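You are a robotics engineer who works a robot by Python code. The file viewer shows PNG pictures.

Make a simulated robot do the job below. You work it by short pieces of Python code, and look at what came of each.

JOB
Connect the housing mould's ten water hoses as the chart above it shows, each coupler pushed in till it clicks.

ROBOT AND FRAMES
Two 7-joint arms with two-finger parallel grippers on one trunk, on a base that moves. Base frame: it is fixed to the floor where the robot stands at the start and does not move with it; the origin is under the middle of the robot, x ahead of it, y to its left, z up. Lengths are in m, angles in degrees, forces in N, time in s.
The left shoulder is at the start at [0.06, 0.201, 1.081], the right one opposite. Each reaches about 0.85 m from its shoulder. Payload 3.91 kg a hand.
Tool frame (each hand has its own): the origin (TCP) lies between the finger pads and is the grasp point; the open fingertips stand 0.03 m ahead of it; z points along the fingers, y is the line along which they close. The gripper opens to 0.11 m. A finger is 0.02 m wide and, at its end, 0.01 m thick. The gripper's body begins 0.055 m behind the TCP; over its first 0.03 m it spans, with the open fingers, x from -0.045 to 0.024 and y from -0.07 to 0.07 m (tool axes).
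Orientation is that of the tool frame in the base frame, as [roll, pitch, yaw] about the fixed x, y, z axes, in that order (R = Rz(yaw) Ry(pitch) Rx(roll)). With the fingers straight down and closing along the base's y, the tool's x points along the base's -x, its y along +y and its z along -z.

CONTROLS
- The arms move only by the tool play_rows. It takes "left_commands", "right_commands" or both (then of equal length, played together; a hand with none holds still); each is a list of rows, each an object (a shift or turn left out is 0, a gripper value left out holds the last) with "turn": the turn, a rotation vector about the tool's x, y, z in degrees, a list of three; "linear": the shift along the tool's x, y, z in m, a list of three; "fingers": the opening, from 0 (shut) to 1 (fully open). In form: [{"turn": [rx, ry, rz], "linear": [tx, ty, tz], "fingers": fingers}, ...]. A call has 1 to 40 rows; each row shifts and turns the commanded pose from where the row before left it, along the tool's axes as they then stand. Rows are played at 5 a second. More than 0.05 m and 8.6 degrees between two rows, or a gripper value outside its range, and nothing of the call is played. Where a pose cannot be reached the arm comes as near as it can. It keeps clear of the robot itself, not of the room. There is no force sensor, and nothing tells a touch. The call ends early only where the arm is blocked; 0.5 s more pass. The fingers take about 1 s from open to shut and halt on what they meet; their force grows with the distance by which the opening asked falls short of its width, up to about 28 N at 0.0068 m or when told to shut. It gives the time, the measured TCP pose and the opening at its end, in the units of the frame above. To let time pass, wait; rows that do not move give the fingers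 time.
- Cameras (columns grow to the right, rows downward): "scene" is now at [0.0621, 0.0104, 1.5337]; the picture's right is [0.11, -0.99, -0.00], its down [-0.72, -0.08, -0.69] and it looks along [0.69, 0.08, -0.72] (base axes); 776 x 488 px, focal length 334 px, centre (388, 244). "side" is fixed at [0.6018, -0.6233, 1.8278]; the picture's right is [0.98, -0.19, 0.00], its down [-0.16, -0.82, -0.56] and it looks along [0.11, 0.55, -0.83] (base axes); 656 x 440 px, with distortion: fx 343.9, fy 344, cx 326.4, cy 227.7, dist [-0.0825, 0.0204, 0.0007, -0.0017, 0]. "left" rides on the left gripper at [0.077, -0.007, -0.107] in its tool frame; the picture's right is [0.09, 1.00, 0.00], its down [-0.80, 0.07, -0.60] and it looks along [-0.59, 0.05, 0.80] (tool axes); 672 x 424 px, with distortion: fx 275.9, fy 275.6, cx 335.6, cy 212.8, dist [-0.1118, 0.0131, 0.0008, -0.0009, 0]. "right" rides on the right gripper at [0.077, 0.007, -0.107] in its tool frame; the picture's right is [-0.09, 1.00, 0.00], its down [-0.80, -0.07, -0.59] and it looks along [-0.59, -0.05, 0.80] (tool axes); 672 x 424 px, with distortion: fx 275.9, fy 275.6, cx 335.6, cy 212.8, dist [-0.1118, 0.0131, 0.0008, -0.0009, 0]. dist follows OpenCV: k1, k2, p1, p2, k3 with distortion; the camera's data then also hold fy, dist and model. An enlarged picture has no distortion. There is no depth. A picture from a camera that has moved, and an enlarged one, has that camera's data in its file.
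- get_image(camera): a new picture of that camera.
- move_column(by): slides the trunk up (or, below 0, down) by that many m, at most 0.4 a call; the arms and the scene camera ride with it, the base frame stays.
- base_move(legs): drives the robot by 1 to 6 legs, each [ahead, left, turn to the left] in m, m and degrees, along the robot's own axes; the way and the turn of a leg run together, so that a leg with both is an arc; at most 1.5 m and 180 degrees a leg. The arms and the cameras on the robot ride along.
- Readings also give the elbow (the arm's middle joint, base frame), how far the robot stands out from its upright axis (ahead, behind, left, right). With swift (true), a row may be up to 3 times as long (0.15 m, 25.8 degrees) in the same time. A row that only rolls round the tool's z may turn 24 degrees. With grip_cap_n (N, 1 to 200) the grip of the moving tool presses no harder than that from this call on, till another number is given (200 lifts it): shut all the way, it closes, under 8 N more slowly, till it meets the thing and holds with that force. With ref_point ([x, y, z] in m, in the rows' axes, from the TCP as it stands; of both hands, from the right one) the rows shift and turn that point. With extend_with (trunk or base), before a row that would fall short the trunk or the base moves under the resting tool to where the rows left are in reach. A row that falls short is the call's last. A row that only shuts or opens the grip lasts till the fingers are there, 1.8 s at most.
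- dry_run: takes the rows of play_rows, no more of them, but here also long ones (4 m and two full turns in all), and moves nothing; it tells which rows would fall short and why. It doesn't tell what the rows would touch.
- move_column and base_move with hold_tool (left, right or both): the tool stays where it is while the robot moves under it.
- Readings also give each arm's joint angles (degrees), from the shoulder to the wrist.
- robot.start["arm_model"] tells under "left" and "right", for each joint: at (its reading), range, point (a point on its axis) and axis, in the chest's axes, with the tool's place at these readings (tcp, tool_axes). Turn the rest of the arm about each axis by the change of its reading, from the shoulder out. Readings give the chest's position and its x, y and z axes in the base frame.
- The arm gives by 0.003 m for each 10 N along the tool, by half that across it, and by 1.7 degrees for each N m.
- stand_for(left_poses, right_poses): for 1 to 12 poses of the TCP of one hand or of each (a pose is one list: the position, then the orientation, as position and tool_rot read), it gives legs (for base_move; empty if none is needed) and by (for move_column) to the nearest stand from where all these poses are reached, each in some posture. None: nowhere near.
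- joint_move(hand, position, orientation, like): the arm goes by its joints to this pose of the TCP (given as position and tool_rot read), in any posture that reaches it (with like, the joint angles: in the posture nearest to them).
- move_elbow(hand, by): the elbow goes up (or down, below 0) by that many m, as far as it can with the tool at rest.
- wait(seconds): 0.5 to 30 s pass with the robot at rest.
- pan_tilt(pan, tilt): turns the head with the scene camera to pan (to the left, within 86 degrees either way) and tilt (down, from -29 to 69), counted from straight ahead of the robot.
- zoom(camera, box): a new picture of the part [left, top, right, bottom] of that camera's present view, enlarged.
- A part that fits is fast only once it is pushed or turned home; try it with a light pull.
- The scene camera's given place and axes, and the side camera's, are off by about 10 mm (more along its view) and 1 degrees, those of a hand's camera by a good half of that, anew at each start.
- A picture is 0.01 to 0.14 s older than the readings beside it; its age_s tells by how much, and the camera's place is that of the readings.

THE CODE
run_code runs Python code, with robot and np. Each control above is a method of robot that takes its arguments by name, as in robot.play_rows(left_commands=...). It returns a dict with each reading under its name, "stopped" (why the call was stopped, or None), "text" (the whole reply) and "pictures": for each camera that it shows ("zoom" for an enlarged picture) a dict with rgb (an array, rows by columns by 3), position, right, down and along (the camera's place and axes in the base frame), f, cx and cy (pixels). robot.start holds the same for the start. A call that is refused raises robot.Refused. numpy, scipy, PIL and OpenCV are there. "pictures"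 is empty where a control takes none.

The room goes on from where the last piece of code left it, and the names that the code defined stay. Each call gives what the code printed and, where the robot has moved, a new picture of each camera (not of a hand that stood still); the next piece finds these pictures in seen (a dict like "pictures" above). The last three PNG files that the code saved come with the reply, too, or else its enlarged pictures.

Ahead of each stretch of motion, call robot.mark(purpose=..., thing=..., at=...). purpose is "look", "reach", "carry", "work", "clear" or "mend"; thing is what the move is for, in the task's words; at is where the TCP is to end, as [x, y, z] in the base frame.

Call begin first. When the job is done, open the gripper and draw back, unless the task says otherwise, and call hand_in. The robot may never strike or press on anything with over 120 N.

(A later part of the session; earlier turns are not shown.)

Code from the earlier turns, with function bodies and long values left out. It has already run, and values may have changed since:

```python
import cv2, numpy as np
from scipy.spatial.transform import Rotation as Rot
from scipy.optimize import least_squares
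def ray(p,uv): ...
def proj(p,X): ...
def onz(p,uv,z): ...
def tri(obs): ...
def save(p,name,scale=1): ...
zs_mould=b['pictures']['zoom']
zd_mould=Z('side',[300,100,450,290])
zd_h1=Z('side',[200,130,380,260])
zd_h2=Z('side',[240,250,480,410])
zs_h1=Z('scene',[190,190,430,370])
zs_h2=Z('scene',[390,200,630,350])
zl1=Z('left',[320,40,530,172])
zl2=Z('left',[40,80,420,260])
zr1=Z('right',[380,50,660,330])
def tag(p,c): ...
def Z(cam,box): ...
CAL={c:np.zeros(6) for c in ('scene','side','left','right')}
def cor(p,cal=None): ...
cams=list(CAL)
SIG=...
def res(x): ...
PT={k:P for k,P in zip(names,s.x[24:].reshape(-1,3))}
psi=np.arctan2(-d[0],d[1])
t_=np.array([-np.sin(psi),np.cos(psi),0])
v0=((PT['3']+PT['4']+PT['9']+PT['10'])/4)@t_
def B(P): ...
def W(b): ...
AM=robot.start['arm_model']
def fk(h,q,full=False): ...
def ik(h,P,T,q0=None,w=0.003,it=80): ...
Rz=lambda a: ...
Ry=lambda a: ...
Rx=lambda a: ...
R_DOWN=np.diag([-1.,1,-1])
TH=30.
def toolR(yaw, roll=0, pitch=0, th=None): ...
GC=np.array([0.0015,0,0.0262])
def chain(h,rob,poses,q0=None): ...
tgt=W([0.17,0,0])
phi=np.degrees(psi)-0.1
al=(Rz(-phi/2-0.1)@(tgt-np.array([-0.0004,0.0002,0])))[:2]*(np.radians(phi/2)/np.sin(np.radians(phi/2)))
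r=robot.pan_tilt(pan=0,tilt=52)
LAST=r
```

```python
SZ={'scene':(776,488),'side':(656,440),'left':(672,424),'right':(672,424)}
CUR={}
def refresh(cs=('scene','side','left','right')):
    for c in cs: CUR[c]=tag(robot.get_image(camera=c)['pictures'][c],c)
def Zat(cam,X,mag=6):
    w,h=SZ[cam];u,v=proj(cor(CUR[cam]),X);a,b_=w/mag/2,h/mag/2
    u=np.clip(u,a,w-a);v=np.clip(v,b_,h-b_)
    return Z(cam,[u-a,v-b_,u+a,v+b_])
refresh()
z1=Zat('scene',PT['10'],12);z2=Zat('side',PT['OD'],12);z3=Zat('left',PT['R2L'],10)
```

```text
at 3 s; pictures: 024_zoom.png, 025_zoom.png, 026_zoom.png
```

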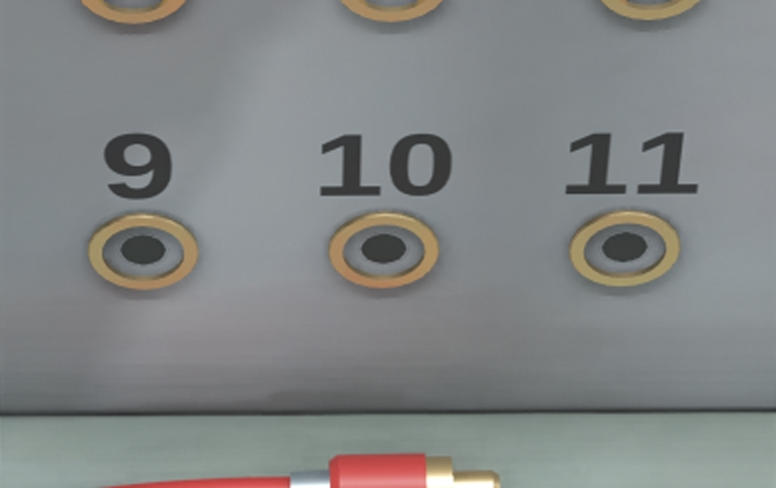

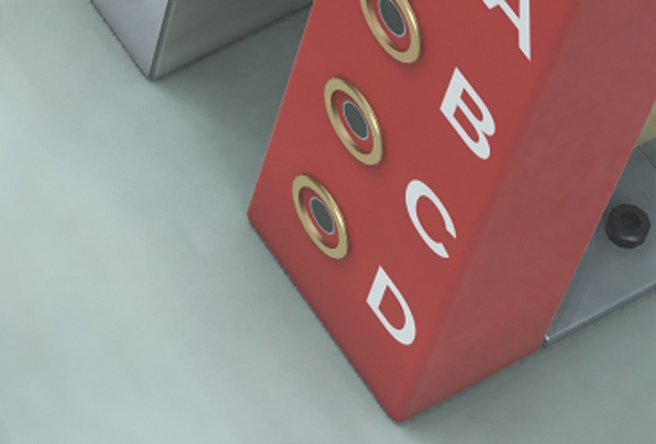

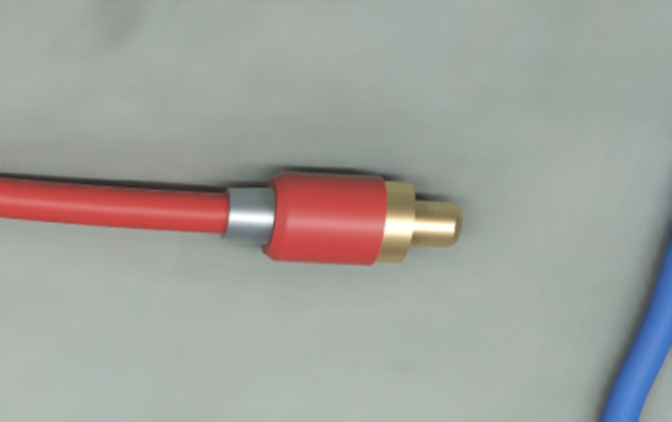

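```python
# coupler model: axial segments (s0,s1,r0,r1,label) label 1 sleeve,2 brass,3 ferrule
DIM=dict(Ls=.024,rs=.009,Lc=.006,rc=.0082,Ln=.0105,rn=.0044,Lf=.009,rf=.0054)
def segs(D=None):
    D=D or DIM;h=D['Ls']/2
    return [(-h-D['Lf'],-h,D['rf'],3),(-h,-h+.0007,D['rs']-.0014,1),(-h+.0007,-h+.0015,D['rs']-.0006,1),(-h+.0015,h,D['rs'],1),(h,h+D['Lc'],D['rc'],2),(h+D['Lc'],h+D['Lc']+D['Ln']-.001,D['rn'],2),(h+D['Lc']+D['Ln']-.001,h+D['Lc']+D['Ln'],D['rn']-.0007,2)]
def rays(p,U,V):
    return ((U+.5-p['cx'])/p['f'])[...,None]*p['right']+((V+.5-p['cy'])/p['f'])[...,None]*p['down']+p['along']
def render(o,Dr,c,a,D=None):
    w=o-c;wa=w@a;da=Dr@a;wp=w-wa*a;dp=Dr-da[...,None]*a
    A=(dp*dp).sum(-1);Bq=dp@wp;C=wp@wp
    best=np.full(A.shape,1e9);lab=np.zeros(A.shape,np.uint8)
    da=np.where(abs(da)<1e-9,1e-9,da)
    for s0,s1,r_,l in segs(D):
        disc=Bq*Bq-A*(C-r_*r_);ok=disc>0;sq=np.sqrt(np.maximum(disc,0))
        t0=(-Bq-sq)/A;t1=(-Bq+sq)/A;u0=(s0-wa)/da;u1=(s1-wa)/da
        ti=np.maximum(t0,np.minimum(u0,u1));to=np.minimum(t1,np.maximum(u0,u1))
        hit=ok&(ti<to)&(ti<best);best[hit]=ti[hit];lab[hit]=l
    return lab
def cmask(rgb,col):
    im=cv2.GaussianBlur(rgb,(0,0),.8).astype(float);R_,G_,B_=im[...,0],im[...,1],im[...,2];s_=im.sum(-1)+20
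    if col=='R':return (R_-G_)/s_>.15
    if col=='B':return (B_-R_)/s_>.11
    return ((G_-B_)/s_>.2)&((R_-G_)/s_<.085)
def overlay(p,c,a,D=None,img=None):
    q=cor(p);H,Wd=p['rgb'].shape[:2];V,U=np.mgrid[:H,:Wd];lab=render(q['position'],rays(q,U,V),c,a,D)
    im=(p['rgb'] if img is None else img).copy();e=(lab!=np.roll(lab,1,0))|(lab!=np.roll(lab,1,1));im[e]=(0,255,0);return im
def sleeve_px(p,c,a,col,tol=.012):
    q=cor(p);uv=proj(q,c);dep=(c-q['position'])@q['along'];sc_=q['f']/dep
    m=cmask(p['rgb'],col).astype(np.uint8)
    m=cv2.morphologyEx(m,cv2.MORPH_CLOSE,np.ones((3,3),np.uint8))
    k=int(sc_*.0105)|1;core=cv2.morphologyEx(m,cv2.MORPH_OPEN,cv2.getStructuringElement(cv2.MORPH_ELLIPSE,(k,k)))
    N,L,st,ce=cv2.connectedComponentsWithStats(core)
    if N<2:return None
    i=1+np.argmin(np.linalg.norm(ce[1:]-uv,axis=1))
    if np.linalg.norm(ce[i]-uv)>tol*sc_:return None
    H,Wd=m.shape;x0,y0=np.maximum(0,(uv-sc_*.035).astype(int));x1,y1=np.minimum([Wd,H],(uv+sc_*.035).astype(int));V,U=np.mgrid[y0:y1,x0:x1]
    lab=(render(q['position'],rays(q,U,V),c,a)==1).astype(np.uint8);lab=cv2.morphologyEx(lab,cv2.MORPH_OPEN,cv2.getStructuringElement(cv2.MORPH_ELLIPSE,(k,k)))>0
    if lab.sum()==0:return None
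    ratio=st[i,4]/lab.sum()
    if not .8<ratio<1.2:return None
    return ce[i]+uv-np.array([U[lab].mean(),V[lab].mean()])
def socket_px(p,X,tol=.007,dbg=False):
    q=cor(p);g=np.arange(-100,101)*.0002;GV,GZ=np.meshgrid(g,-g)
    P=X+GV[...,None]*(-t_)+GZ[...,None]*np.array([0,0,1.]);uv=proj(q,P.reshape(-1,3)).reshape(201,201,2)-.5
    im=cv2.remap(p['rgb'],uv[...,0].astype(np.float32),uv[...,1].astype(np.float32),cv2.INTER_LINEAR,borderValue=(255,255,255))
    mx=cv2.GaussianBlur(im.max(-1).astype(np.float32),(0,0),1.5);rr=np.hypot(GV,GZ)
    T=np.hypot(*np.meshgrid(np.arange(-40,41),np.arange(-40,41)))*.0002;K=np.where(T<.0048,-1.,1.).astype(np.float32);msk=(T<.0075).astype(np.float32);K=(K-K[msk>0].mean())*msk
    num=cv2.filter2D(mx,-1,K);m1=cv2.filter2D(mx,-1,msk/msk.sum());m2=cv2.filter2D(mx*mx,-1,msk/msk.sum())
    ncc=num/(np.sqrt(np.maximum(m2-m1*m1,4)*msk.sum())*np.linalg.norm(K));ncc[rr>tol]=-1
    j,i=np.unravel_index(ncc.argmax(),ncc.shape)
    if dbg:return im,ncc.max(),(i,j)
    if ncc.max()<.72:return None
    w=np.maximum(ncc-ncc.max()+.04,0);Pm=(P*w[...,None]).sum((0,1))/w.sum()
    return proj(q,Pm)
YAW={k:(90 if k[2]=='L' else -90) for k in PT if len(k)==3};YAW.update(B1N=180,B1F=0,Y2N=175,Y2F=-5,R3R=-90,B2L=83,B2R=-97)
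PT.update(Y2N=W([.7031,-.4115,.7993]),Y2F=W([.9901,-.4343,.7993]),R3R=W([.7171,-.3366,.7993]),B1F=W([.992,.3656,.7993]))
PT['1']=W([.826,.136,.9355]);PT['7']=W([.826,.136,.8505])
def ax(yaw,pitch=0):return Rz(np.degrees(psi)+yaw)@Ry(-pitch)@np.array([1.,0,0])
def isc(k):return len(k)==3
print(sleeve_px(z3,PT['R2L'],ax(90),'R'),proj(cor(z3),PT['R2L']))
c_=onz(cor(z3),sleeve_px(z3,PT['R2L'],ax(90),'R'),.7993)
save(overlay(z3,c_,ax(90)),'o1.png')
z4=Zat('scene',PT['B4L'],10);c_=onz(cor(z4),sleeve_px(z4,PT['B4L'],ax(90),'B'),.7993);save(overlay(z4,c_,ax(90)),'o2.png')
ims=[]
for p,k in ((z1,'10'),(z2,'OD'),(z2,'OC'),(zs_mould,'IC')):
    im,s_,ij=socket_px(p,PT[k],dbg=True);im=im.copy();cv2.circle(im,(int(ij[0]),int(ij[1])),24,(0,255,0));ims.append(im);print(s_,ij)
save(np.hstack(ims),'o3.png')
```

```text
[321.6553 219.5847] [329.369  215.6503]
0.9186777 (np.int64(96), np.int64(108))
0.9211936 (np.int64(91), np.int64(101))
0.9175028 (np.int64(100), np.int64(102))
0.9212767 (np.int64(101), np.int64(98))
at 3 s; pictures: o1.png, o2.png, o3.png
```

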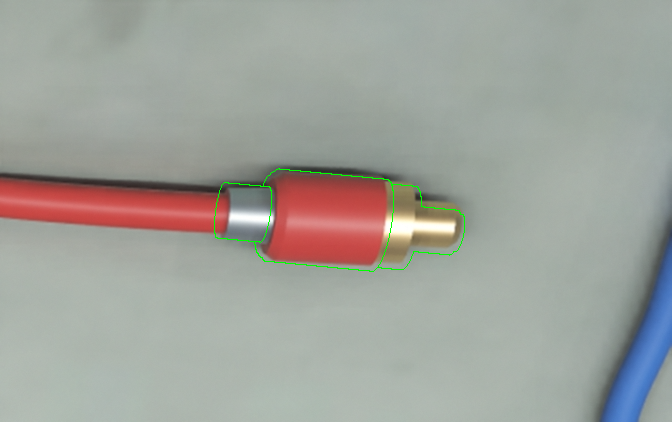

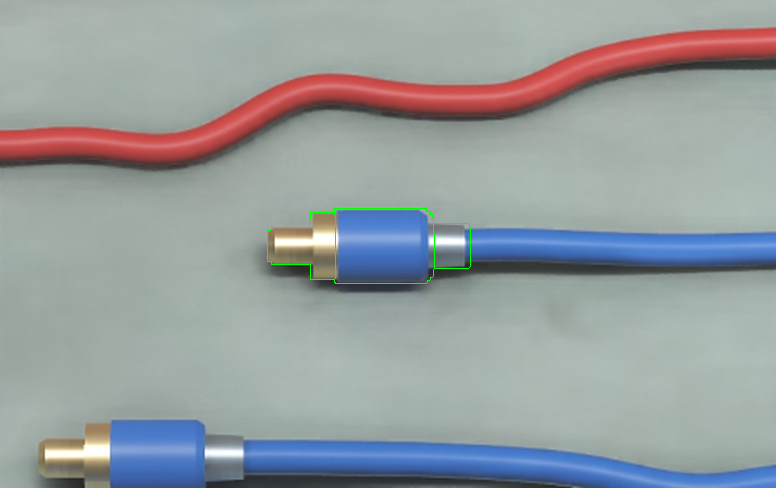

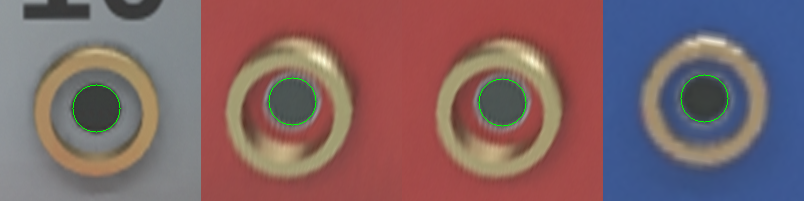

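```python
DIM.update(Ls=.0222,rs=.0085,Lc=.006,rc=.0076,Ln=.0112,rn=.004,Lf=.009,rf=.005)
OBS=[]   # (meta, key, uv, sigma)
def meta(p):return {k:v for k,v in p.items() if k!='rgb'}
def inview(p,X,m=15):
    q=cor(p)
    if (X-q['position'])@q['along']<.03:return False
    if np.degrees(np.arccos((X-q['position'])@q['along']/np.linalg.norm(X-q['position'])))>62:return False
    u,v=proj(q,X);H,Wd=p['rgb'].shape[:2];return m<u<Wd-m and m<v<H-m
def detect(p,keys,tol=None):
    out=[];mp=meta(p)
    for k in keys:
        X=PT[k]
        if not inview(p,X,25):continue
        uv=sleeve_px(p,X,ax(YAW[k]),k[0],tol or .012) if isc(k) else socket_px(p,X,tol or .007)
        if uv is not None:out.append((mp,k,uv))
    return out
def survey(cam,keys,mag=3,tol=None):
    todo=[k for k in keys if inview(CUR[cam],PT[k])];out=[]
    while todo:
        p=Zat(cam,PT[todo[0]],mag);ks=[k for k in todo if inview(p,PT[k],60)] or [todo[0]]
        if todo[0] not in ks:ks.append(todo[0])
        out+=detect(p,ks,tol);todo=[k for k in todo if k not in ks]
    return out
for p in (zs_mould,zs_h1,zs_h2,zd_mould,zd_h1,zd_h2,zl1,zl2,zr1):OBS+=detect(p,list(PT))
for c in cams:
    o=survey(c,list(PT),4 if c in('scene','side') else 3);OBS+=o;print(c,[x[1] for x in o])
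SOCK=[k for k in PT if not isc(k)]
def grid(g):
    ps,uf,vc,pit,z1,z2,ui,vi,uo,vo,zD,pz=g
    n=np.array([np.cos(ps),np.sin(ps),0]);t=np.array([-n[1],n[0],0]);e=np.array([0,0,1.]);o={}
    for i in range(6):
        o[str(i+1)]=uf*n+(vc+(2.5-i)*pit)*t+z1*e;o[str(i+7)]=uf*n+(vc+(2.5-i)*pit)*t+z2*e
    for i,l in enumerate('DCBA'):
        o['I'+l]=ui*n+vi*t+(zD+i*pz)*e;o['O'+l]=uo*n+vo*t+(zD+i*pz)*e
    return o
G=np.array([psi,.826,v0,.0544,.9355,.8505,.826,v0+.246,.826,v0-.246,.835,.054]);ZC=.7993
def BA(verbose=True):
    global G,ZC
    ck=sorted({k for _,k,_2 in OBS if isc(k)});groups={}
    for m,k,uv in OBS:groups.setdefault(id(m),(m,[],[]));groups[id(m)][1].append(k);groups[id(m)][2].append(uv)
    def unpack(x):
        cal={c:x[6*i:6*i+6] for i,c in enumerate(cams)};P=grid(x[24:36])
        for i,k in enumerate(ck):P[k]=np.r_[x[37+2*i:39+2*i],x[36]]
        return cal,P
    def rs(x,split=False):
        cal,P=unpack(x);r=[];info=[]
        for m,ks,uvs in groups.values():
            q=cor(m,cal);X=np.array([P[k] for k in ks]);dep=(X-q['position'])@q['along']
            e=(np.atleast_2d(proj(q,X))-np.array(uvs))*dep[:,None]/q['f']
            sig=np.hypot(.0003,.0005*dep)[:,None];r.append((e/sig).ravel());info+=[(m['cam'],k,ee*1000) for k,ee in zip(ks,e)]
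        if split:return info
        for c in cams:r.append(cal[c]/SIG[c])
        return np.concatenate(r)
    x0=np.r_[np.concatenate([CAL[c] for c in cams]),G,ZC,np.concatenate([PT[k][:2] for k in ck])]
    s=least_squares(rs,x0,x_scale=.01,loss='soft_l1',f_scale=1.5)
    cal,P=unpack(s.x);CAL.update({c:cal[c].copy() for c in cams});G=s.x[24:36].copy();ZC=s.x[36];PT.update(P)
    info=rs(s.x,True);sd=np.sqrt(np.diag(np.linalg.pinv(s.jac.T@s.jac)))
    if verbose:
        for i,c in enumerate(cams):print(c,CAL[c],'rms mm',np.sqrt(np.mean([e**2 for cc,k,e in info if cc==c])).round(2),sd[6*i:6*i+6])
        print('G',np.degrees(G[0]).round(2),G[1:]-np.array([0,v0,0,0,0,0,v0,0,v0,0,0]),'ZC',round(ZC,4),'sd',sd[24:37])
        print('outliers',[(c,k,e.round(1)) for c,k,e in info if np.abs(e).max()>1.8])
BA()
for k in PT:
    if isc(k):print(k,B(PT[k]))
```

```text
scene ['B1N', 'B2L', 'R1L', 'R2L', 'IB', 'IC', 'ID', 'R1R', 'R2R', 'R3L', '2', '3', '4', '5', '6', '8', '9', '10', '11', '12', 'OD', '1', '7', 'B2R', 'B3R', 'B3L', 'B4L', 'B4R', 'R3R', 'R4L', 'R4R', 'OB', 'OC', 'IA']
side ['B2L', 'B3L', 'B4L', 'R1L', '2', '1', '7', 'R1R', 'R3L', '3', '4', '5', '6', '8', '9', '10', '11', '12', 'OA', 'OB', 'OC', 'OD', 'R2R', 'R3R', 'B2R', 'B3R', 'B4R', 'R4R', 'Y2N', 'R4L']
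left ['B1N', 'IB', 'IC', 'ID', 'R3L', '6', '8', '9', '12', '7', 'R2L', 'R2R', 'B4L', 'R3R', 'B2L', 'B3L', 'B3R', 'B4R', '2', '3', '1', 'OA', 'OB', 'OC', 'OD']
right ['B1N', 'B2L', 'R1L', 'R2L', 'IB', 'IC', 'ID', 'R1R', 'R2R', 'R3L', '4', '5', '10', '11', '12', 'OD', 'B2R', 'B3R', 'B3L', 'B4L', 'B4R', 'R3R', 'R4L', 'R4R', '6', 'OB', 'OC', 'IA']
scene [-0.0065 -0.0049 -0.0082  0.0032 -0.0119  0.0061] rms mm 0.15 [0.0022 0.0027 0.0022 0.0012 0.0017 0.0017]
side [-0.0025  0.0035 -0.      0.0062  0.0023 -0.0019] rms mm 0.17 [0.003  0.0027 0.0032 0.0011 0.0017 0.002 ]
left [-0.0006  0.0042 -0.0085  0.0007 -0.0035 -0.0034] rms mm 0.27 [0.0013 0.0022 0.002  0.001  0.0014 0.0018]
right [ 0.0067 -0.0054 -0.0101 -0.0174  0.0017  0.0067] rms mm 0.58 [0.0019 0.0027 0.0018 0.0011 0.0015 0.0018]
G 17.3 [ 0.8216  0.0033  0.054   0.9458  0.8609  0.8216  0.2483  0.8217 -0.2415  0.8468  0.0529] ZC 0.8092 sd [0.0024 0.0011 0.0023 0.0001 0.0027 0.0027 0.0011 0.002  0.0011 0.0026 0.0027 0.0001 0.0027]
outliers [('right', 'B1N', array([1.9, 1. ]))]
Y1L [0.4783 0.5151 0.7994]
Y1R [0.4794 0.2248 0.7993]
B1N [0.5284 0.3812 0.8092]
R1L [0.808  0.4353 0.8092]
R1R [ 0.7936 -0.0213  0.8092]
R2L [0.6651 0.2898 0.8092]
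R2R [ 0.6841 -0.1657  0.8092]
R3L [0.7138 0.1288 0.8092]
B2L [0.5515 0.2048 0.8092]
B2R [ 0.4975 -0.2469  0.8092]
B3L [0.5678 0.0323 0.8092]
B3R [ 0.568  -0.4225  0.8092]
B4L [ 0.6234 -0.0216  0.8092]
B4R [ 0.6234 -0.4763  0.8092]
R4L [ 0.4504 -0.0002  0.8092]
R4R [ 0.4592 -0.4557  0.8092]
Y2N [ 0.7009 -0.4048  0.8092]
Y2F [ 0.9901 -0.4343  0.7993]
R3R [ 0.7146 -0.3269  0.8092]
B1F [0.9832 0.3696 0.8092]
at 3 s; pictures: 067_zoom.png, 068_zoom.png, 069_zoom.png
```

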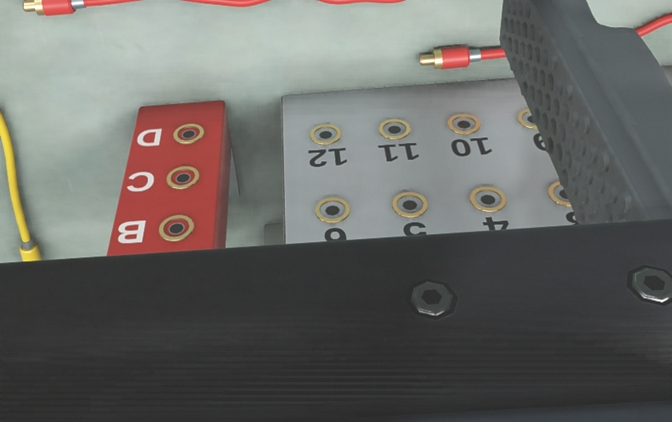

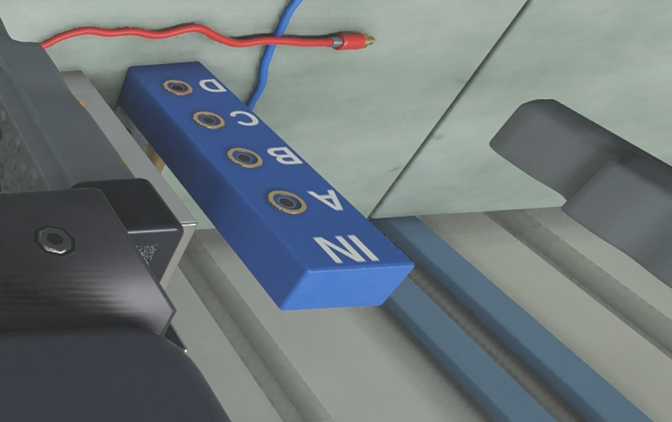

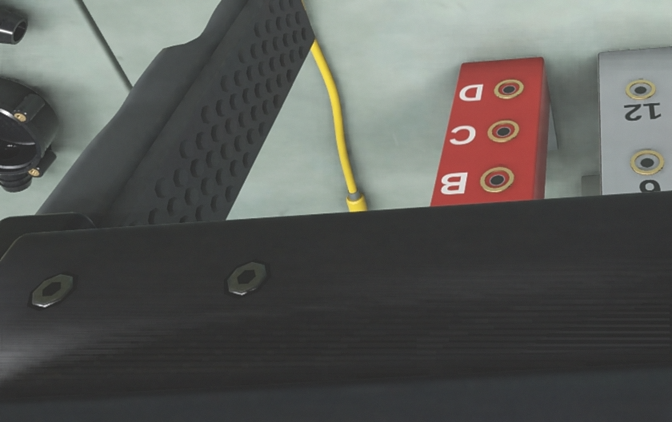

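```python
from scipy.interpolate import PchipInterpolator
psi=G[0];n_=np.array([np.cos(psi),np.sin(psi),0]);t_=np.array([-np.sin(psi),np.cos(psi),0]);v0=G[2]
RB=Rz(np.degrees(psi))
HS=('left','right')
def pose(h,r=None):
    r=r or LAST
    return np.array(r[h+'_position'],float),Rot.from_euler('xyz',r[h+'_tool_rot'],degrees=True).as_matrix()
GCH={h:GC.copy() for h in HS}
def s2p(h,s):
    T=RB@toolR(s[3],s[4],s[5]);return W(s[:3])-T@GCH[h],T
YREF={'left':0.,'right':0.}
def p2s(h,P,T):
    M=RB.T@T@R_DOWN.T@Ry(TH);y,p,r_=Rot.from_matrix(M).as_euler('ZYX',degrees=True)
    y=(y-YREF[h]+180)%360-180+YREF[h]
    return np.r_[B(P+T@GCH[h]),y,r_,-p]
def state(h):return p2s(h,*pose(h))
FING={'left':1.,'right':1.}
def mkrows(h,states,fing=None):
    P,T=s2p(h,states[0]);rows=[]
    for i,s in enumerate(states[1:]):
        P2,T2=s2p(h,s);row={'linear':[float(x) for x in T.T@(P2-P)],'turn':[float(x) for x in Rot.from_matrix(T.T@T2).as_rotvec(degrees=True)]}
        if fing is not None:row['fingers']=float(np.clip(fing[i+1],0,1))
        rows.append(row);P,T=P2,T2
    return rows
def plan(way,vmax=.036,wmax=7.,start=None,ease=2.5,nmin=2):
    """way: hand -> list of [u,v,z,yaw,roll,pitch,(opening m)] of equal length; smooth path through them"""
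    K={}
    for h,ws in way.items():
        s0=np.r_[(start or {}).get(h,state(h)),FING[h]*.11];rows=[s0]
        for w in ws:
            w=np.array(rows[-1] if w is None else w,float);rows.append(w if len(w)==7 else np.r_[w,rows[-1][6]])
        K[h]=np.array(rows)
    def cost(A):
        c=0
        for h in A:
            ps=[s2p(h,s) for s in A[h]]
            c=np.maximum(c,[max(np.linalg.norm(b_[0]-a[0])/vmax,np.degrees(Rot.from_matrix(a[1].T@b_[1]).magnitude())/wmax,1e-3) for a,b_ in zip(ps,ps[1:])])
        return c
    tk=np.r_[0,np.cumsum(np.maximum(cost(K),.5))];F={h:PchipInterpolator(tk,K[h]) for h in K}
    tt=np.linspace(0,tk[-1],120);cs=np.r_[0,np.cumsum(cost({h:F[h](tt) for h in K}))];L=cs[-1]
    N=max(nmin,int(np.ceil(L+ease)));k=np.arange(N)+.5;w=np.minimum(1,np.minimum(k,N-k)/max(ease,1e-6));w=w/w.sum()*L
    ts=np.interp(np.r_[0,np.cumsum(w)],cs,tt)
    return {h:F[h](ts) for h in K}
def torows(pl):return {h+'_commands':mkrows(h,S[:,:6],S[:,6]/.11) for h,S in pl.items()}
def dry(pl):
    r=robot.dry_run(**{k:v[:40] for k,v in torows(pl).items()});print('dry:',len(next(iter(pl.values())))-1,'rows;',r['text'][:900]);return r
CMD={}
def show():
    for h in HS:print(h,state(h).round(4),'open',LAST[h+'_opening'],'q',LAST[h+'_joint angles'],'elb',B(np.array(LAST[h+'_elbow'])).round(2))
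def play(pl,quiet=False,**kw):
    global LAST
    R_=torows(pl);N=len(next(iter(R_.values())))
    for i in range(0,N,40):
        r=robot.play_rows(**{k:v[i:i+40] for k,v in R_.items()},**kw);LAST=r
        if r['stopped']:print('STOPPED',r['stopped']);break
    for h,S in pl.items():FING[h]=S[-1,6]/.11;YREF[h]=S[-1,3];CMD[h]=S[-1,:6].copy()
    if not quiet:print('t',r['clock'],'rows',N);show()
    return r
def mark(purpose,thing,h,s):robot.mark(purpose=purpose,thing=thing,at=[float(x) for x in s2p(h,np.array(s[:6],float))[0]])
show()
bl,br=B(PT['R2L']),B(PT['R2R'])
pl=plan({'left':[[bl[0],bl[1],bl[2]+.07,90,0,0,.032]],'right':[[br[0],br[1],br[2]+.07,-90,0,0,.03]]})
r=dry(pl);print(r.keys())
zz=Zat('scene',PT['R2R'],6);zy=Zat('scene',PT['Y1R'],6)
uv=proj(cor(zy),PT['Y1R']+[0,0,.01]).astype(int);print(zy['rgb'][uv[1]-20:uv[1]+21:8,uv[0]-60:uv[0]+80:14].reshape(6,-1))
```

```text
left [  0.5796   0.1638   1.1897  -0.0003   0.     -30.1   ] open 0.1099 q [-20.9, 12.0, 2.4, 82.1, -18.9, 93.9, 23.3] elb [0.29 0.29 1.4 ]
right [  0.5114  -0.1568   1.2063  -0.1003   0.     -30.1   ] open 0.11 q [-25.3, 3.3, 5.8, 90.2, -17.5, 96.9, 30.6] elb [ 0.24 -0.32  1.4 ]
dry: 17 rows; every row is in reach
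dict_keys(['stopped', 'text', 'every row is in reach', 'pictures'])
[[158 170 165 157 168 163 195 185 119 195 184 117 197 186 115 198 186 113 152 162 155 156 167 161 156 167 162 159 172 166]
 [150 161 156 156 163 146 226 206  71 227 207  72 228 207  72 226 205  71 145 130  94 115 110  86 149 160 154 156 168 163]
 [117 131 137 212 194  93 230 213 102 233 215 102 232 214 103 232 213 105 241 228 188 128 113  84 140 125  92 139 142 127]
 [222 233 238 209 188  72 227 208 104 228 209 104 228 210 104 227 209 108 255 249 219 255 244 216 255 251 224 115 113  96]
 [ 92 103 105 192 171  57 210 188  64 211 191  66 210 189  64 215 195  83 125 111  81 104  95  71 116 106  78 114 119 110]
 [ 52  59  55 162 144  65 191 170  61 191 170  60 189 170  61 185 166  66 122 114  83  50  47  40  55  56  55 105 113 109]]
at 3 s; pictures: scene, side, 071_zoom.png, 072_zoom.png
```

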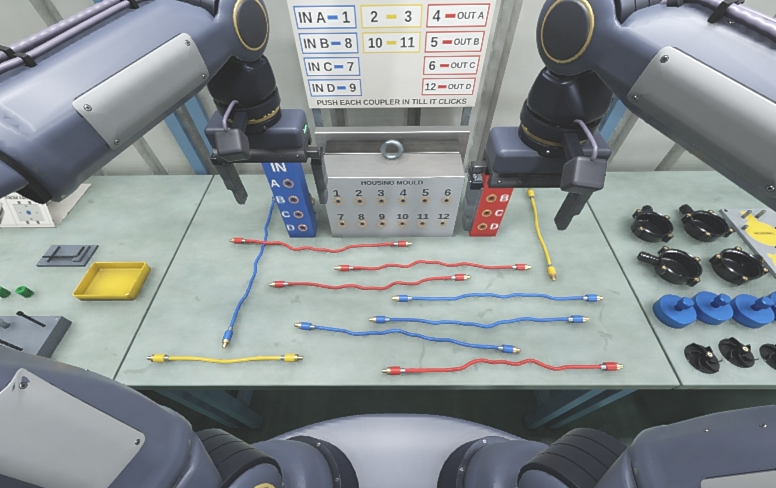

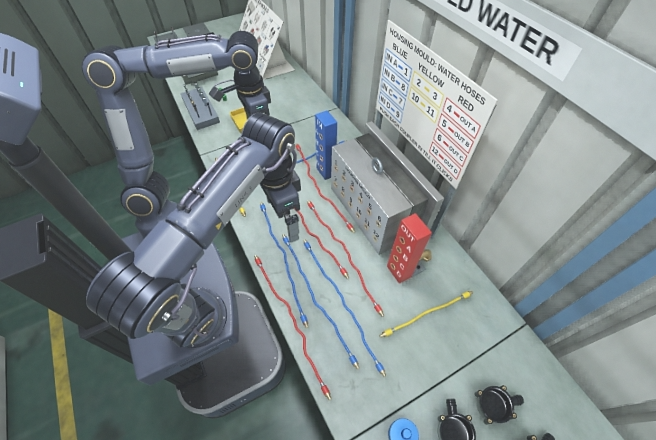

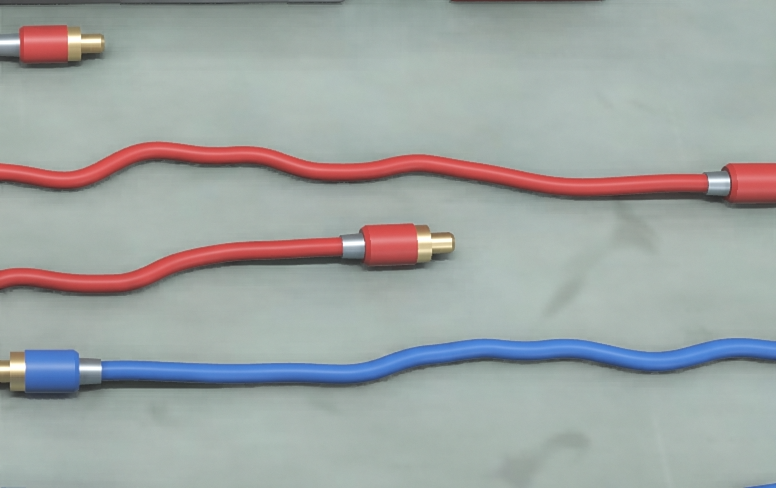

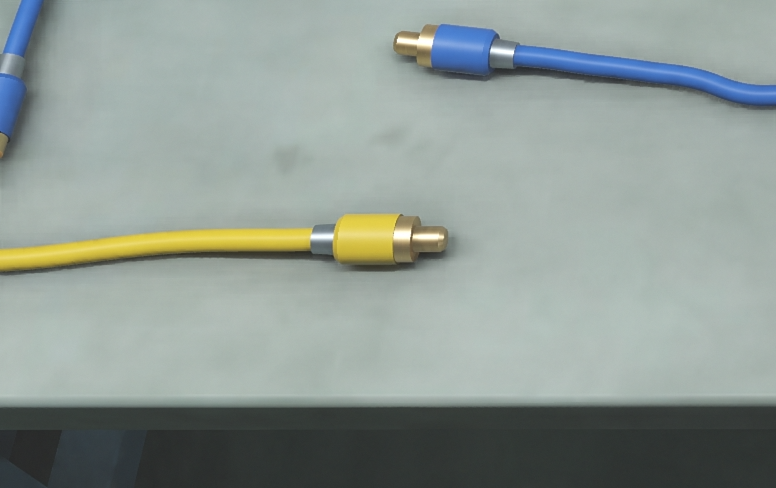

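```python
def cmask(rgb,col):
    im=cv2.GaussianBlur(rgb,(0,0),.8).astype(float);R_,G_,B_=im[...,0],im[...,1],im[...,2];s_=im.sum(-1)+20
    if col=='R':return (R_-G_)/s_>.15
    if col=='B':return (B_-R_)/s_>.11
    return ((G_-B_)/s_>.155)&((R_-G_)/s_<.058)
for k in ('Y1L','Y1R','Y2F'):PT[k]=PT[k]+W([-.001,.006,0])-W([0,0,0]);PT[k][2]=ZC
for c in cams:
    o=survey(c,['Y1L','Y1R','Y2N','Y2F'],4,.016);OBS+=o;print(c,[x[1] for x in o])
wl=[bl[0],bl[1],bl[2]+.05,90,0,0,.036];wr=[br[0],br[1],br[2]+.05,-89,0,0,.036]
pl=plan({'left':[wl],'right':[wr]})
mark('reach','red hose for 12 - OUT D','right',wr)
r=play(pl)
```

```text
scene ['Y1L', 'Y1R', 'Y2N', 'Y2F']
side ['Y1R', 'Y2N', 'Y2F']
left ['Y1L']
right ['Y1R']
t 8.6 rows 17
left [ 0.6665  0.2838  0.8588 89.9997 -0.1736 -0.1998] open 0.0363 q [-20.5, 51.3, -25.8, 95.9, -42.7, 47.5, 125.9] elb [0.47 0.18 1.31]
right [  0.6831  -0.1708   0.8595 -88.7003  -0.       0.    ] open 0.036 q [-27.8, 59.0, -16.9, 86.0, -39.3, 59.4, 133.2] elb [ 0.48 -0.14  1.29]
at 9 s; pictures: scene, right, left, side, 085_zoom.png, 086_zoom.png, 087_zoom.png
```

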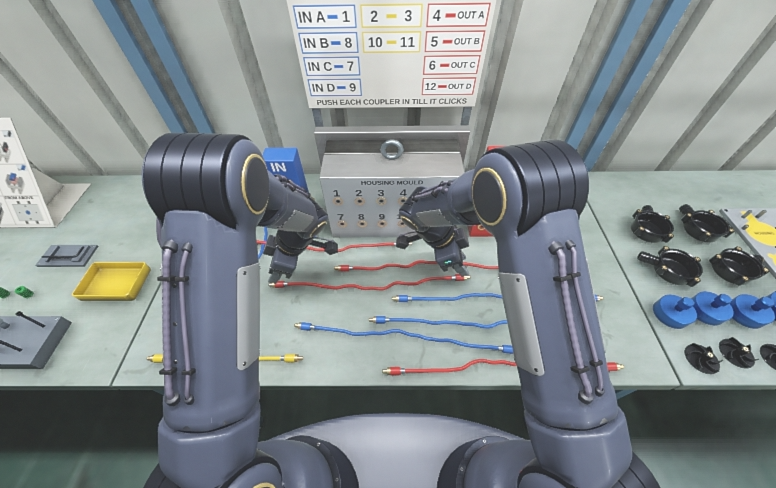

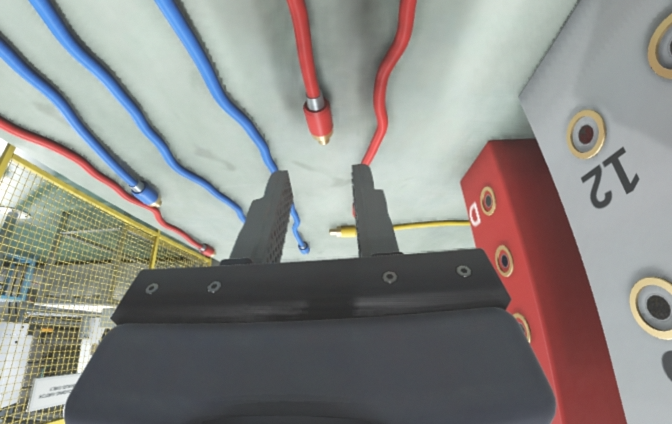

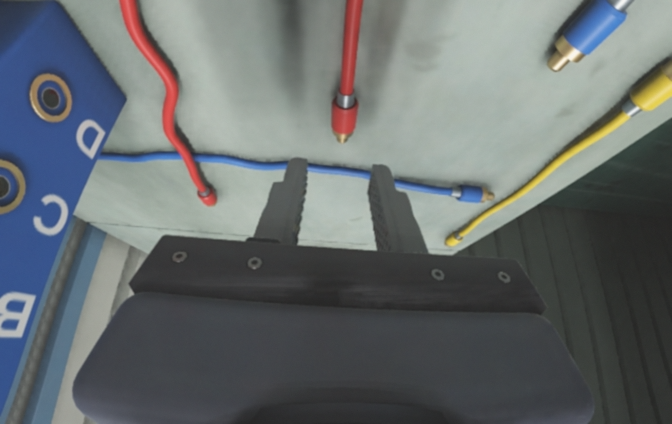

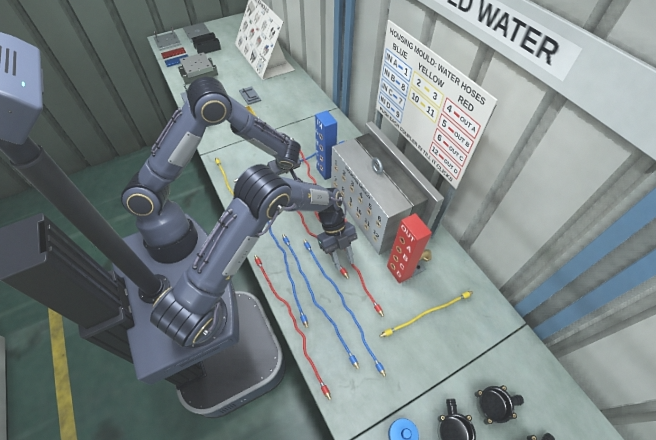

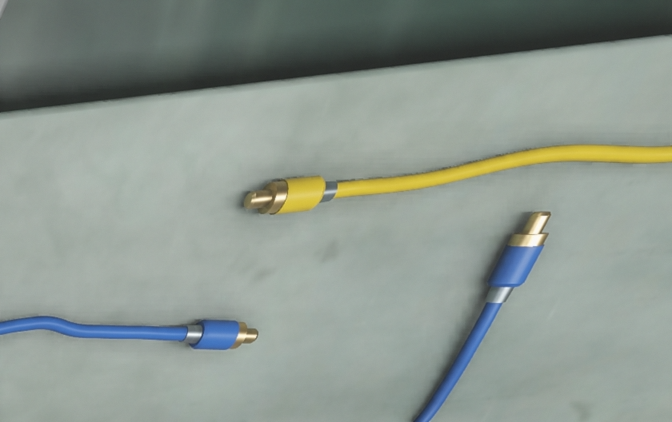

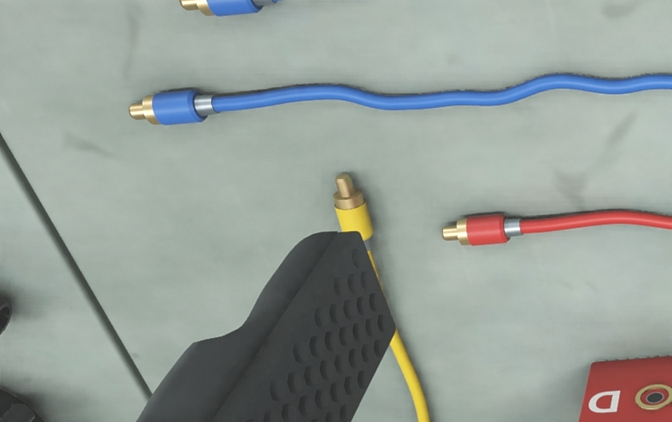

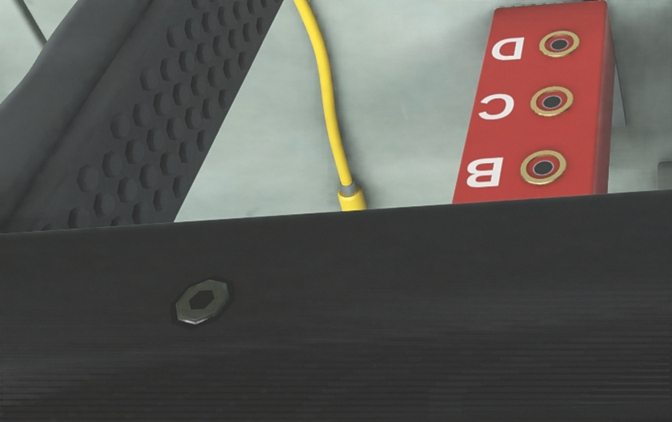

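```python
from scipy.sparse import lil_matrix
NUI={}
def pkey(m):return (m['cam'],)+tuple(np.round(m['position'],4))
def cor(p,cal=None,nui=None):
    e=(cal or CAL)[p['cam']]+(NUI if nui is None else nui).get(pkey(p),0)
    R=np.stack([p['right'],p['down'],p['along']],1)
    U,_,Vt=np.linalg.svd(R);R=U@Vt
    R2=R@Rot.from_rotvec(e[3:]).as_matrix()
    q=dict(p);q['position']=np.array(p['position'])+R@e[:3];q['right'],q['down'],q['along']=R2.T
    return q
NS=np.array([.0003]*3+[.0015]*3)
def BA(verbose=True):
    global G,ZC
    ck=sorted({k for _,k,_2 in OBS if isc(k)});groups={}
    for m,k,uv in OBS:groups.setdefault(pkey(m),[]).append((m,k,((uv[0]-m['cx'])/m['f'],(uv[1]-m['cy'])/m['f'])))
    pk=[k for k in groups if k[0]!='side'];o=37+2*len(ck)
    GR=[(key,dict(g[0][0],f=1.,cx=0.,cy=0.),[x[1] for x in g],np.array([x[2] for x in g])) for key,g in groups.items()]
    def unpack(x):
        cal={c:x[6*i:6*i+6] for i,c in enumerate(cams)};P=grid(x[24:36])
        for i,k in enumerate(ck):P[k]=np.r_[x[37+2*i:39+2*i],x[36]]
        return cal,P,{k:x[o+6*i:o+6*i+6] for i,k in enumerate(pk)}
    def rs(x,split=False):
        cal,P,nui=unpack(x);r=[];info=[]
        for key,m,ks,uvs in GR:
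            q=cor(m,cal,nui);X=np.array([P[k] for k in ks]);dep=(X-q['position'])@q['along']
            e=(np.atleast_2d(proj(q,X))-uvs)*dep[:,None]
            sig=np.hypot(.0003,.0003*dep)[:,None];r.append((e/sig).ravel())
            if split:info+=[(m['cam'],k,ee*1000) for k,ee in zip(ks,e)]
        if split:return info
        for c in cams:r.append(cal[c]/SIG[c])
        for k in pk:r.append(nui[k]/NS)
        return np.concatenate(r)
    x0=np.r_[np.concatenate([CAL[c] for c in cams]),G,ZC,np.concatenate([PT[k][:2] for k in ck]),np.concatenate([NUI.get(k,np.zeros(6)) for k in pk])]
    s=least_squares(rs,x0,x_scale=.01,loss='soft_l1',f_scale=1.5,max_nfev=25)
    cal,P,nui=unpack(s.x);CAL.update({c:cal[c].copy() for c in cams});G=s.x[24:36].copy();ZC=s.x[36];PT.update(P);NUI.update(nui)
    info=rs(s.x,True);sd=np.sqrt(np.diag(np.linalg.pinv(s.jac.T@s.jac)))
    if verbose:
        for i,c in enumerate(cams):print(c,CAL[c],'rms mm',np.sqrt(np.mean([e**2 for cc,k,e in info if cc==c])).round(2),sd[6*i:6*i+6])
        print('G',np.degrees(G[0]).round(2),B(PT['12']),B(PT['1']),B(PT['OD']),B(PT['IA']),'ZC',round(ZC,4),'sd',sd[[25,26,29,36]])
        print('outliers',[(c,k,e.round(1)) for c,k,e in info if np.abs(e).max()>1.3])
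        print('nui max',np.abs(np.array(list(nui.values()))).max(0))
    return s,sd
def tile(ims,name='v.png',w=None):
    ims=[i['rgb'] if isinstance(i,dict) else i for i in ims];h=min(i.shape[0] for i in ims) if w is None else w
    save(np.hstack([cv2.resize(i,(int(i.shape[1]*h/i.shape[0]),h),interpolation=cv2.INTER_AREA) for i in ims]),name)
refresh()
for c in HS:
    o=survey(c,[k for k in PT if np.linalg.norm(PT[k]-CUR[c]['position'])<.45],2.5);OBS+=o;print(c,[x[1] for x in o])
BA()
print(B(PT['R2L']),B(PT['R2R']))
zl=Zat('left',PT['R2L'],2.5);zr=Zat('right',PT['R2R'],2.5)
tile([overlay(zl,PT['R2L'],ax(90)),overlay(zr,PT['R2R'],ax(-89))])
```

```text
left ['B1N', 'B2L', 'R2L', 'ID']
right ['R2R', 'B2R', '12', 'OC', 'OD']
scene [-0.007  -0.0038 -0.0067  0.0022 -0.0109  0.0054] rms mm 0.12 [0.0008 0.0017 0.0007 0.0014 0.0014 0.0013]
side [-0.0014  0.0038  0.0015  0.005   0.0009 -0.0016] rms mm 0.15 [0.0013 0.0015 0.001  0.0008 0.001  0.001 ]
left [-0.0009  0.0029 -0.0071  0.0023 -0.0034 -0.0044] rms mm 0.2 [0.0005 0.0014 0.0009 0.0013 0.0012 0.0013]
right [ 0.0071 -0.0039 -0.0086 -0.012   0.0009  0.0061] rms mm 0.17 [0.0005 0.0015 0.0008 0.0014 0.0012 0.0013]
G 17.32 [ 0.8209 -0.1349  0.8585] [0.8208 0.1348 0.9435] [ 0.8211 -0.2449  0.8444] [0.8208 0.2447 1.0034] ZC 0.8074 sd [0.0005 0.0009 0.0018 0.0018]
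outliers []
nui max [0.0002 0.0002 0.0009 0.0015 0.0004 0.001 ]
[0.664  0.2849 0.8074] [ 0.6826 -0.1701  0.8074]
at 9 s; pictures: v.png
```

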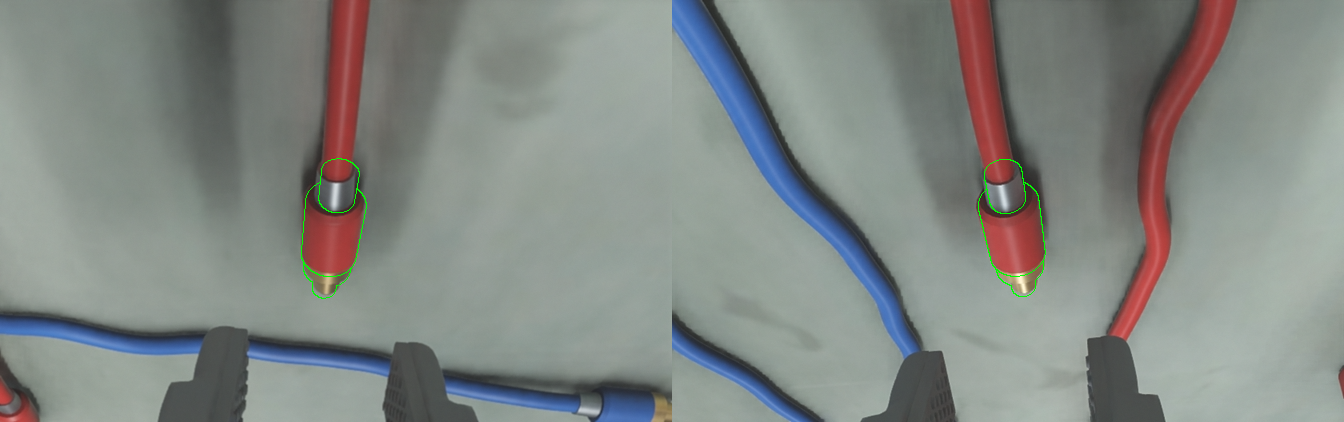

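```python
def drawfing(p,h,img=None):
    P,T=pose(h);o=LAST[h+'_opening']/2;im=(p['rgb'] if img is None else img).copy();q=cor(p)
    for sg in (1,-1):
        c=[(x,sg*y,z) for z in (0,.03) for x,y in ((.01,o),(.01,o+.01),(-.01,o+.01),(-.01,o))]
        uv=proj(q,P+np.array(c)@T.T).round().astype(int)
        for a,b_ in [(4,5),(5,6),(6,7),(7,4),(0,4),(1,5),(2,6),(3,7)]:cv2.line(im,tuple(map(int,uv[a])),tuple(map(int,uv[b_])),(0,255,255),1)
    return im
def tip(h):P,T=pose(h);return P+T@GCH[h]
a=Zat('side',tip('right'),10);b=Zat('scene',tip('right'),10);c=Zat('scene',tip('left'),10);d=Zat('left',tip('left'),4);e=Zat('right',tip('right'),4)
tile([drawfing(a,'right'),drawfing(b,'right'),drawfing(c,'left')],'v1.png');tile([drawfing(d,'left'),drawfing(e,'right')],'v2.png')
```

```text
at 9 s; pictures: v2.png
```

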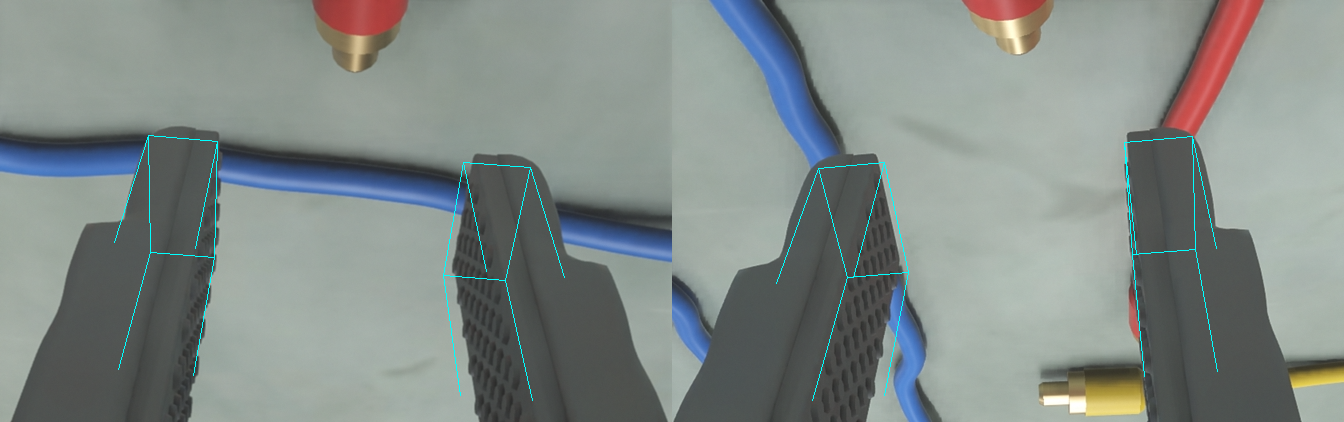

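View /workdir/runs/start0/v1.png

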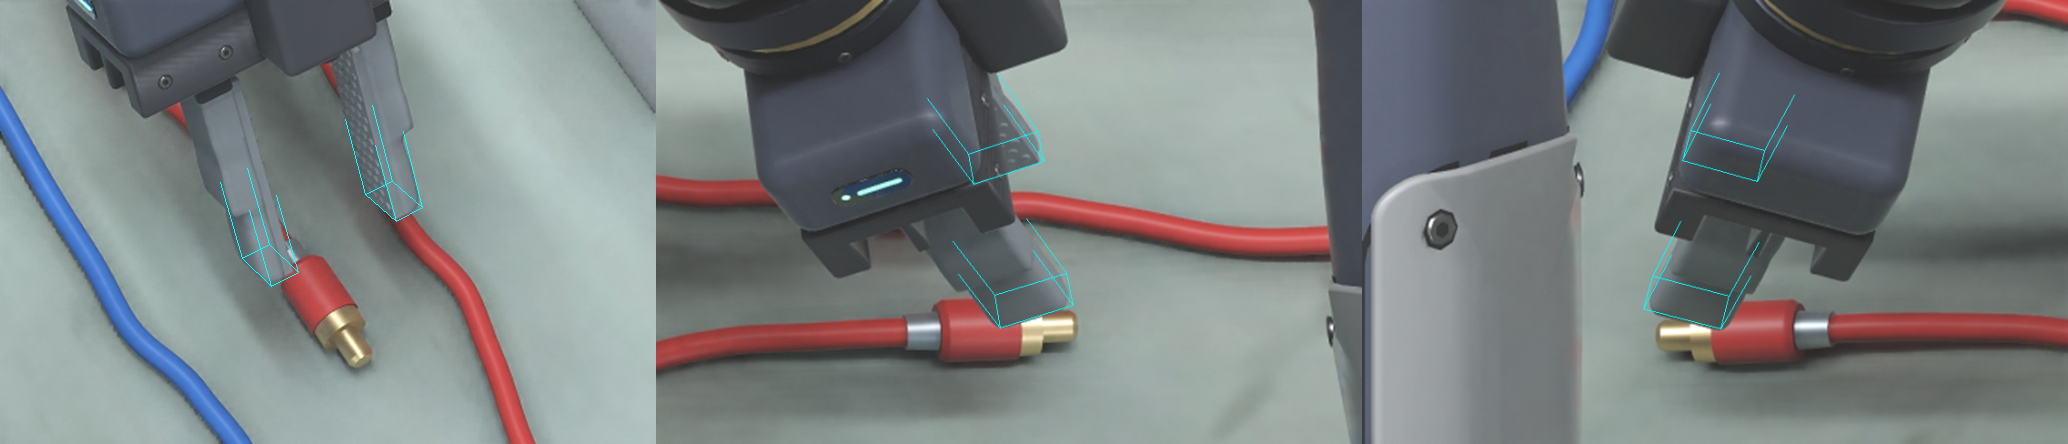

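```python
def grip(hs,val,quiet=True,**kw):
    global LAST
    r=robot.play_rows(**{h+'_commands':[{'fingers':float(val/.11)}] for h in hs},**kw);LAST=r
    for h in hs:FING[h]=val/.11
    if r['stopped']:print('STOPPED',r['stopped'])
    if not quiet:show()
    return r
bl,br=B(PT['R2L']),B(PT['R2R']);ZG=.8087
wl=[bl[0],bl[1],ZG,89,0,0];wr=[br[0],br[1],ZG,-89,0,0]
mark('reach','red hose for 12 - OUT D','right',wr)
r=play(plan({'left':[wl],'right':[wr]},vmax=.02))
r=grip(HS,0,quiet=False);print(r['clock'])
refresh()
d=Zat('left',tip('left'),3);e=Zat('right',tip('right'),3)
tile([overlay(d,PT['R2L'],ax(89)),overlay(e,PT['R2R'],ax(-89))])
```

```text
t 10.5 rows 6
left [ 0.6607  0.2858  0.8097 89.1997 -0.     -0.1   ] open 0.0363 q [-18.6, 57.9, -26.4, 96.0, -45.1, 41.2, 130.2] elb [0.5  0.17 1.28]
right [  0.6825  -0.1695   0.808  -89.2503  -0.0866   0.    ] open 0.036 q [-26.4, 65.9, -17.9, 84.2, -39.5, 54.7, 136.0] elb [ 0.5  -0.12  1.25]
left [ 0.6607  0.286   0.81   89.1997  0.      0.4   ] open 0.0154 q [-18.9, 58.2, -26.6, 96.0, -45.2, 41.5, 130.5] elb [0.5  0.17 1.28]
right [  0.684   -0.1701   0.8086 -89.3003  -0.1732   0.0002] open 0.0154 q [-25.7, 65.6, -16.9, 84.3, -40.5, 55.1, 136.6] elb [ 0.5  -0.13  1.26]
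12.0
at 12 s; pictures: scene, right, left, side, v.png
```

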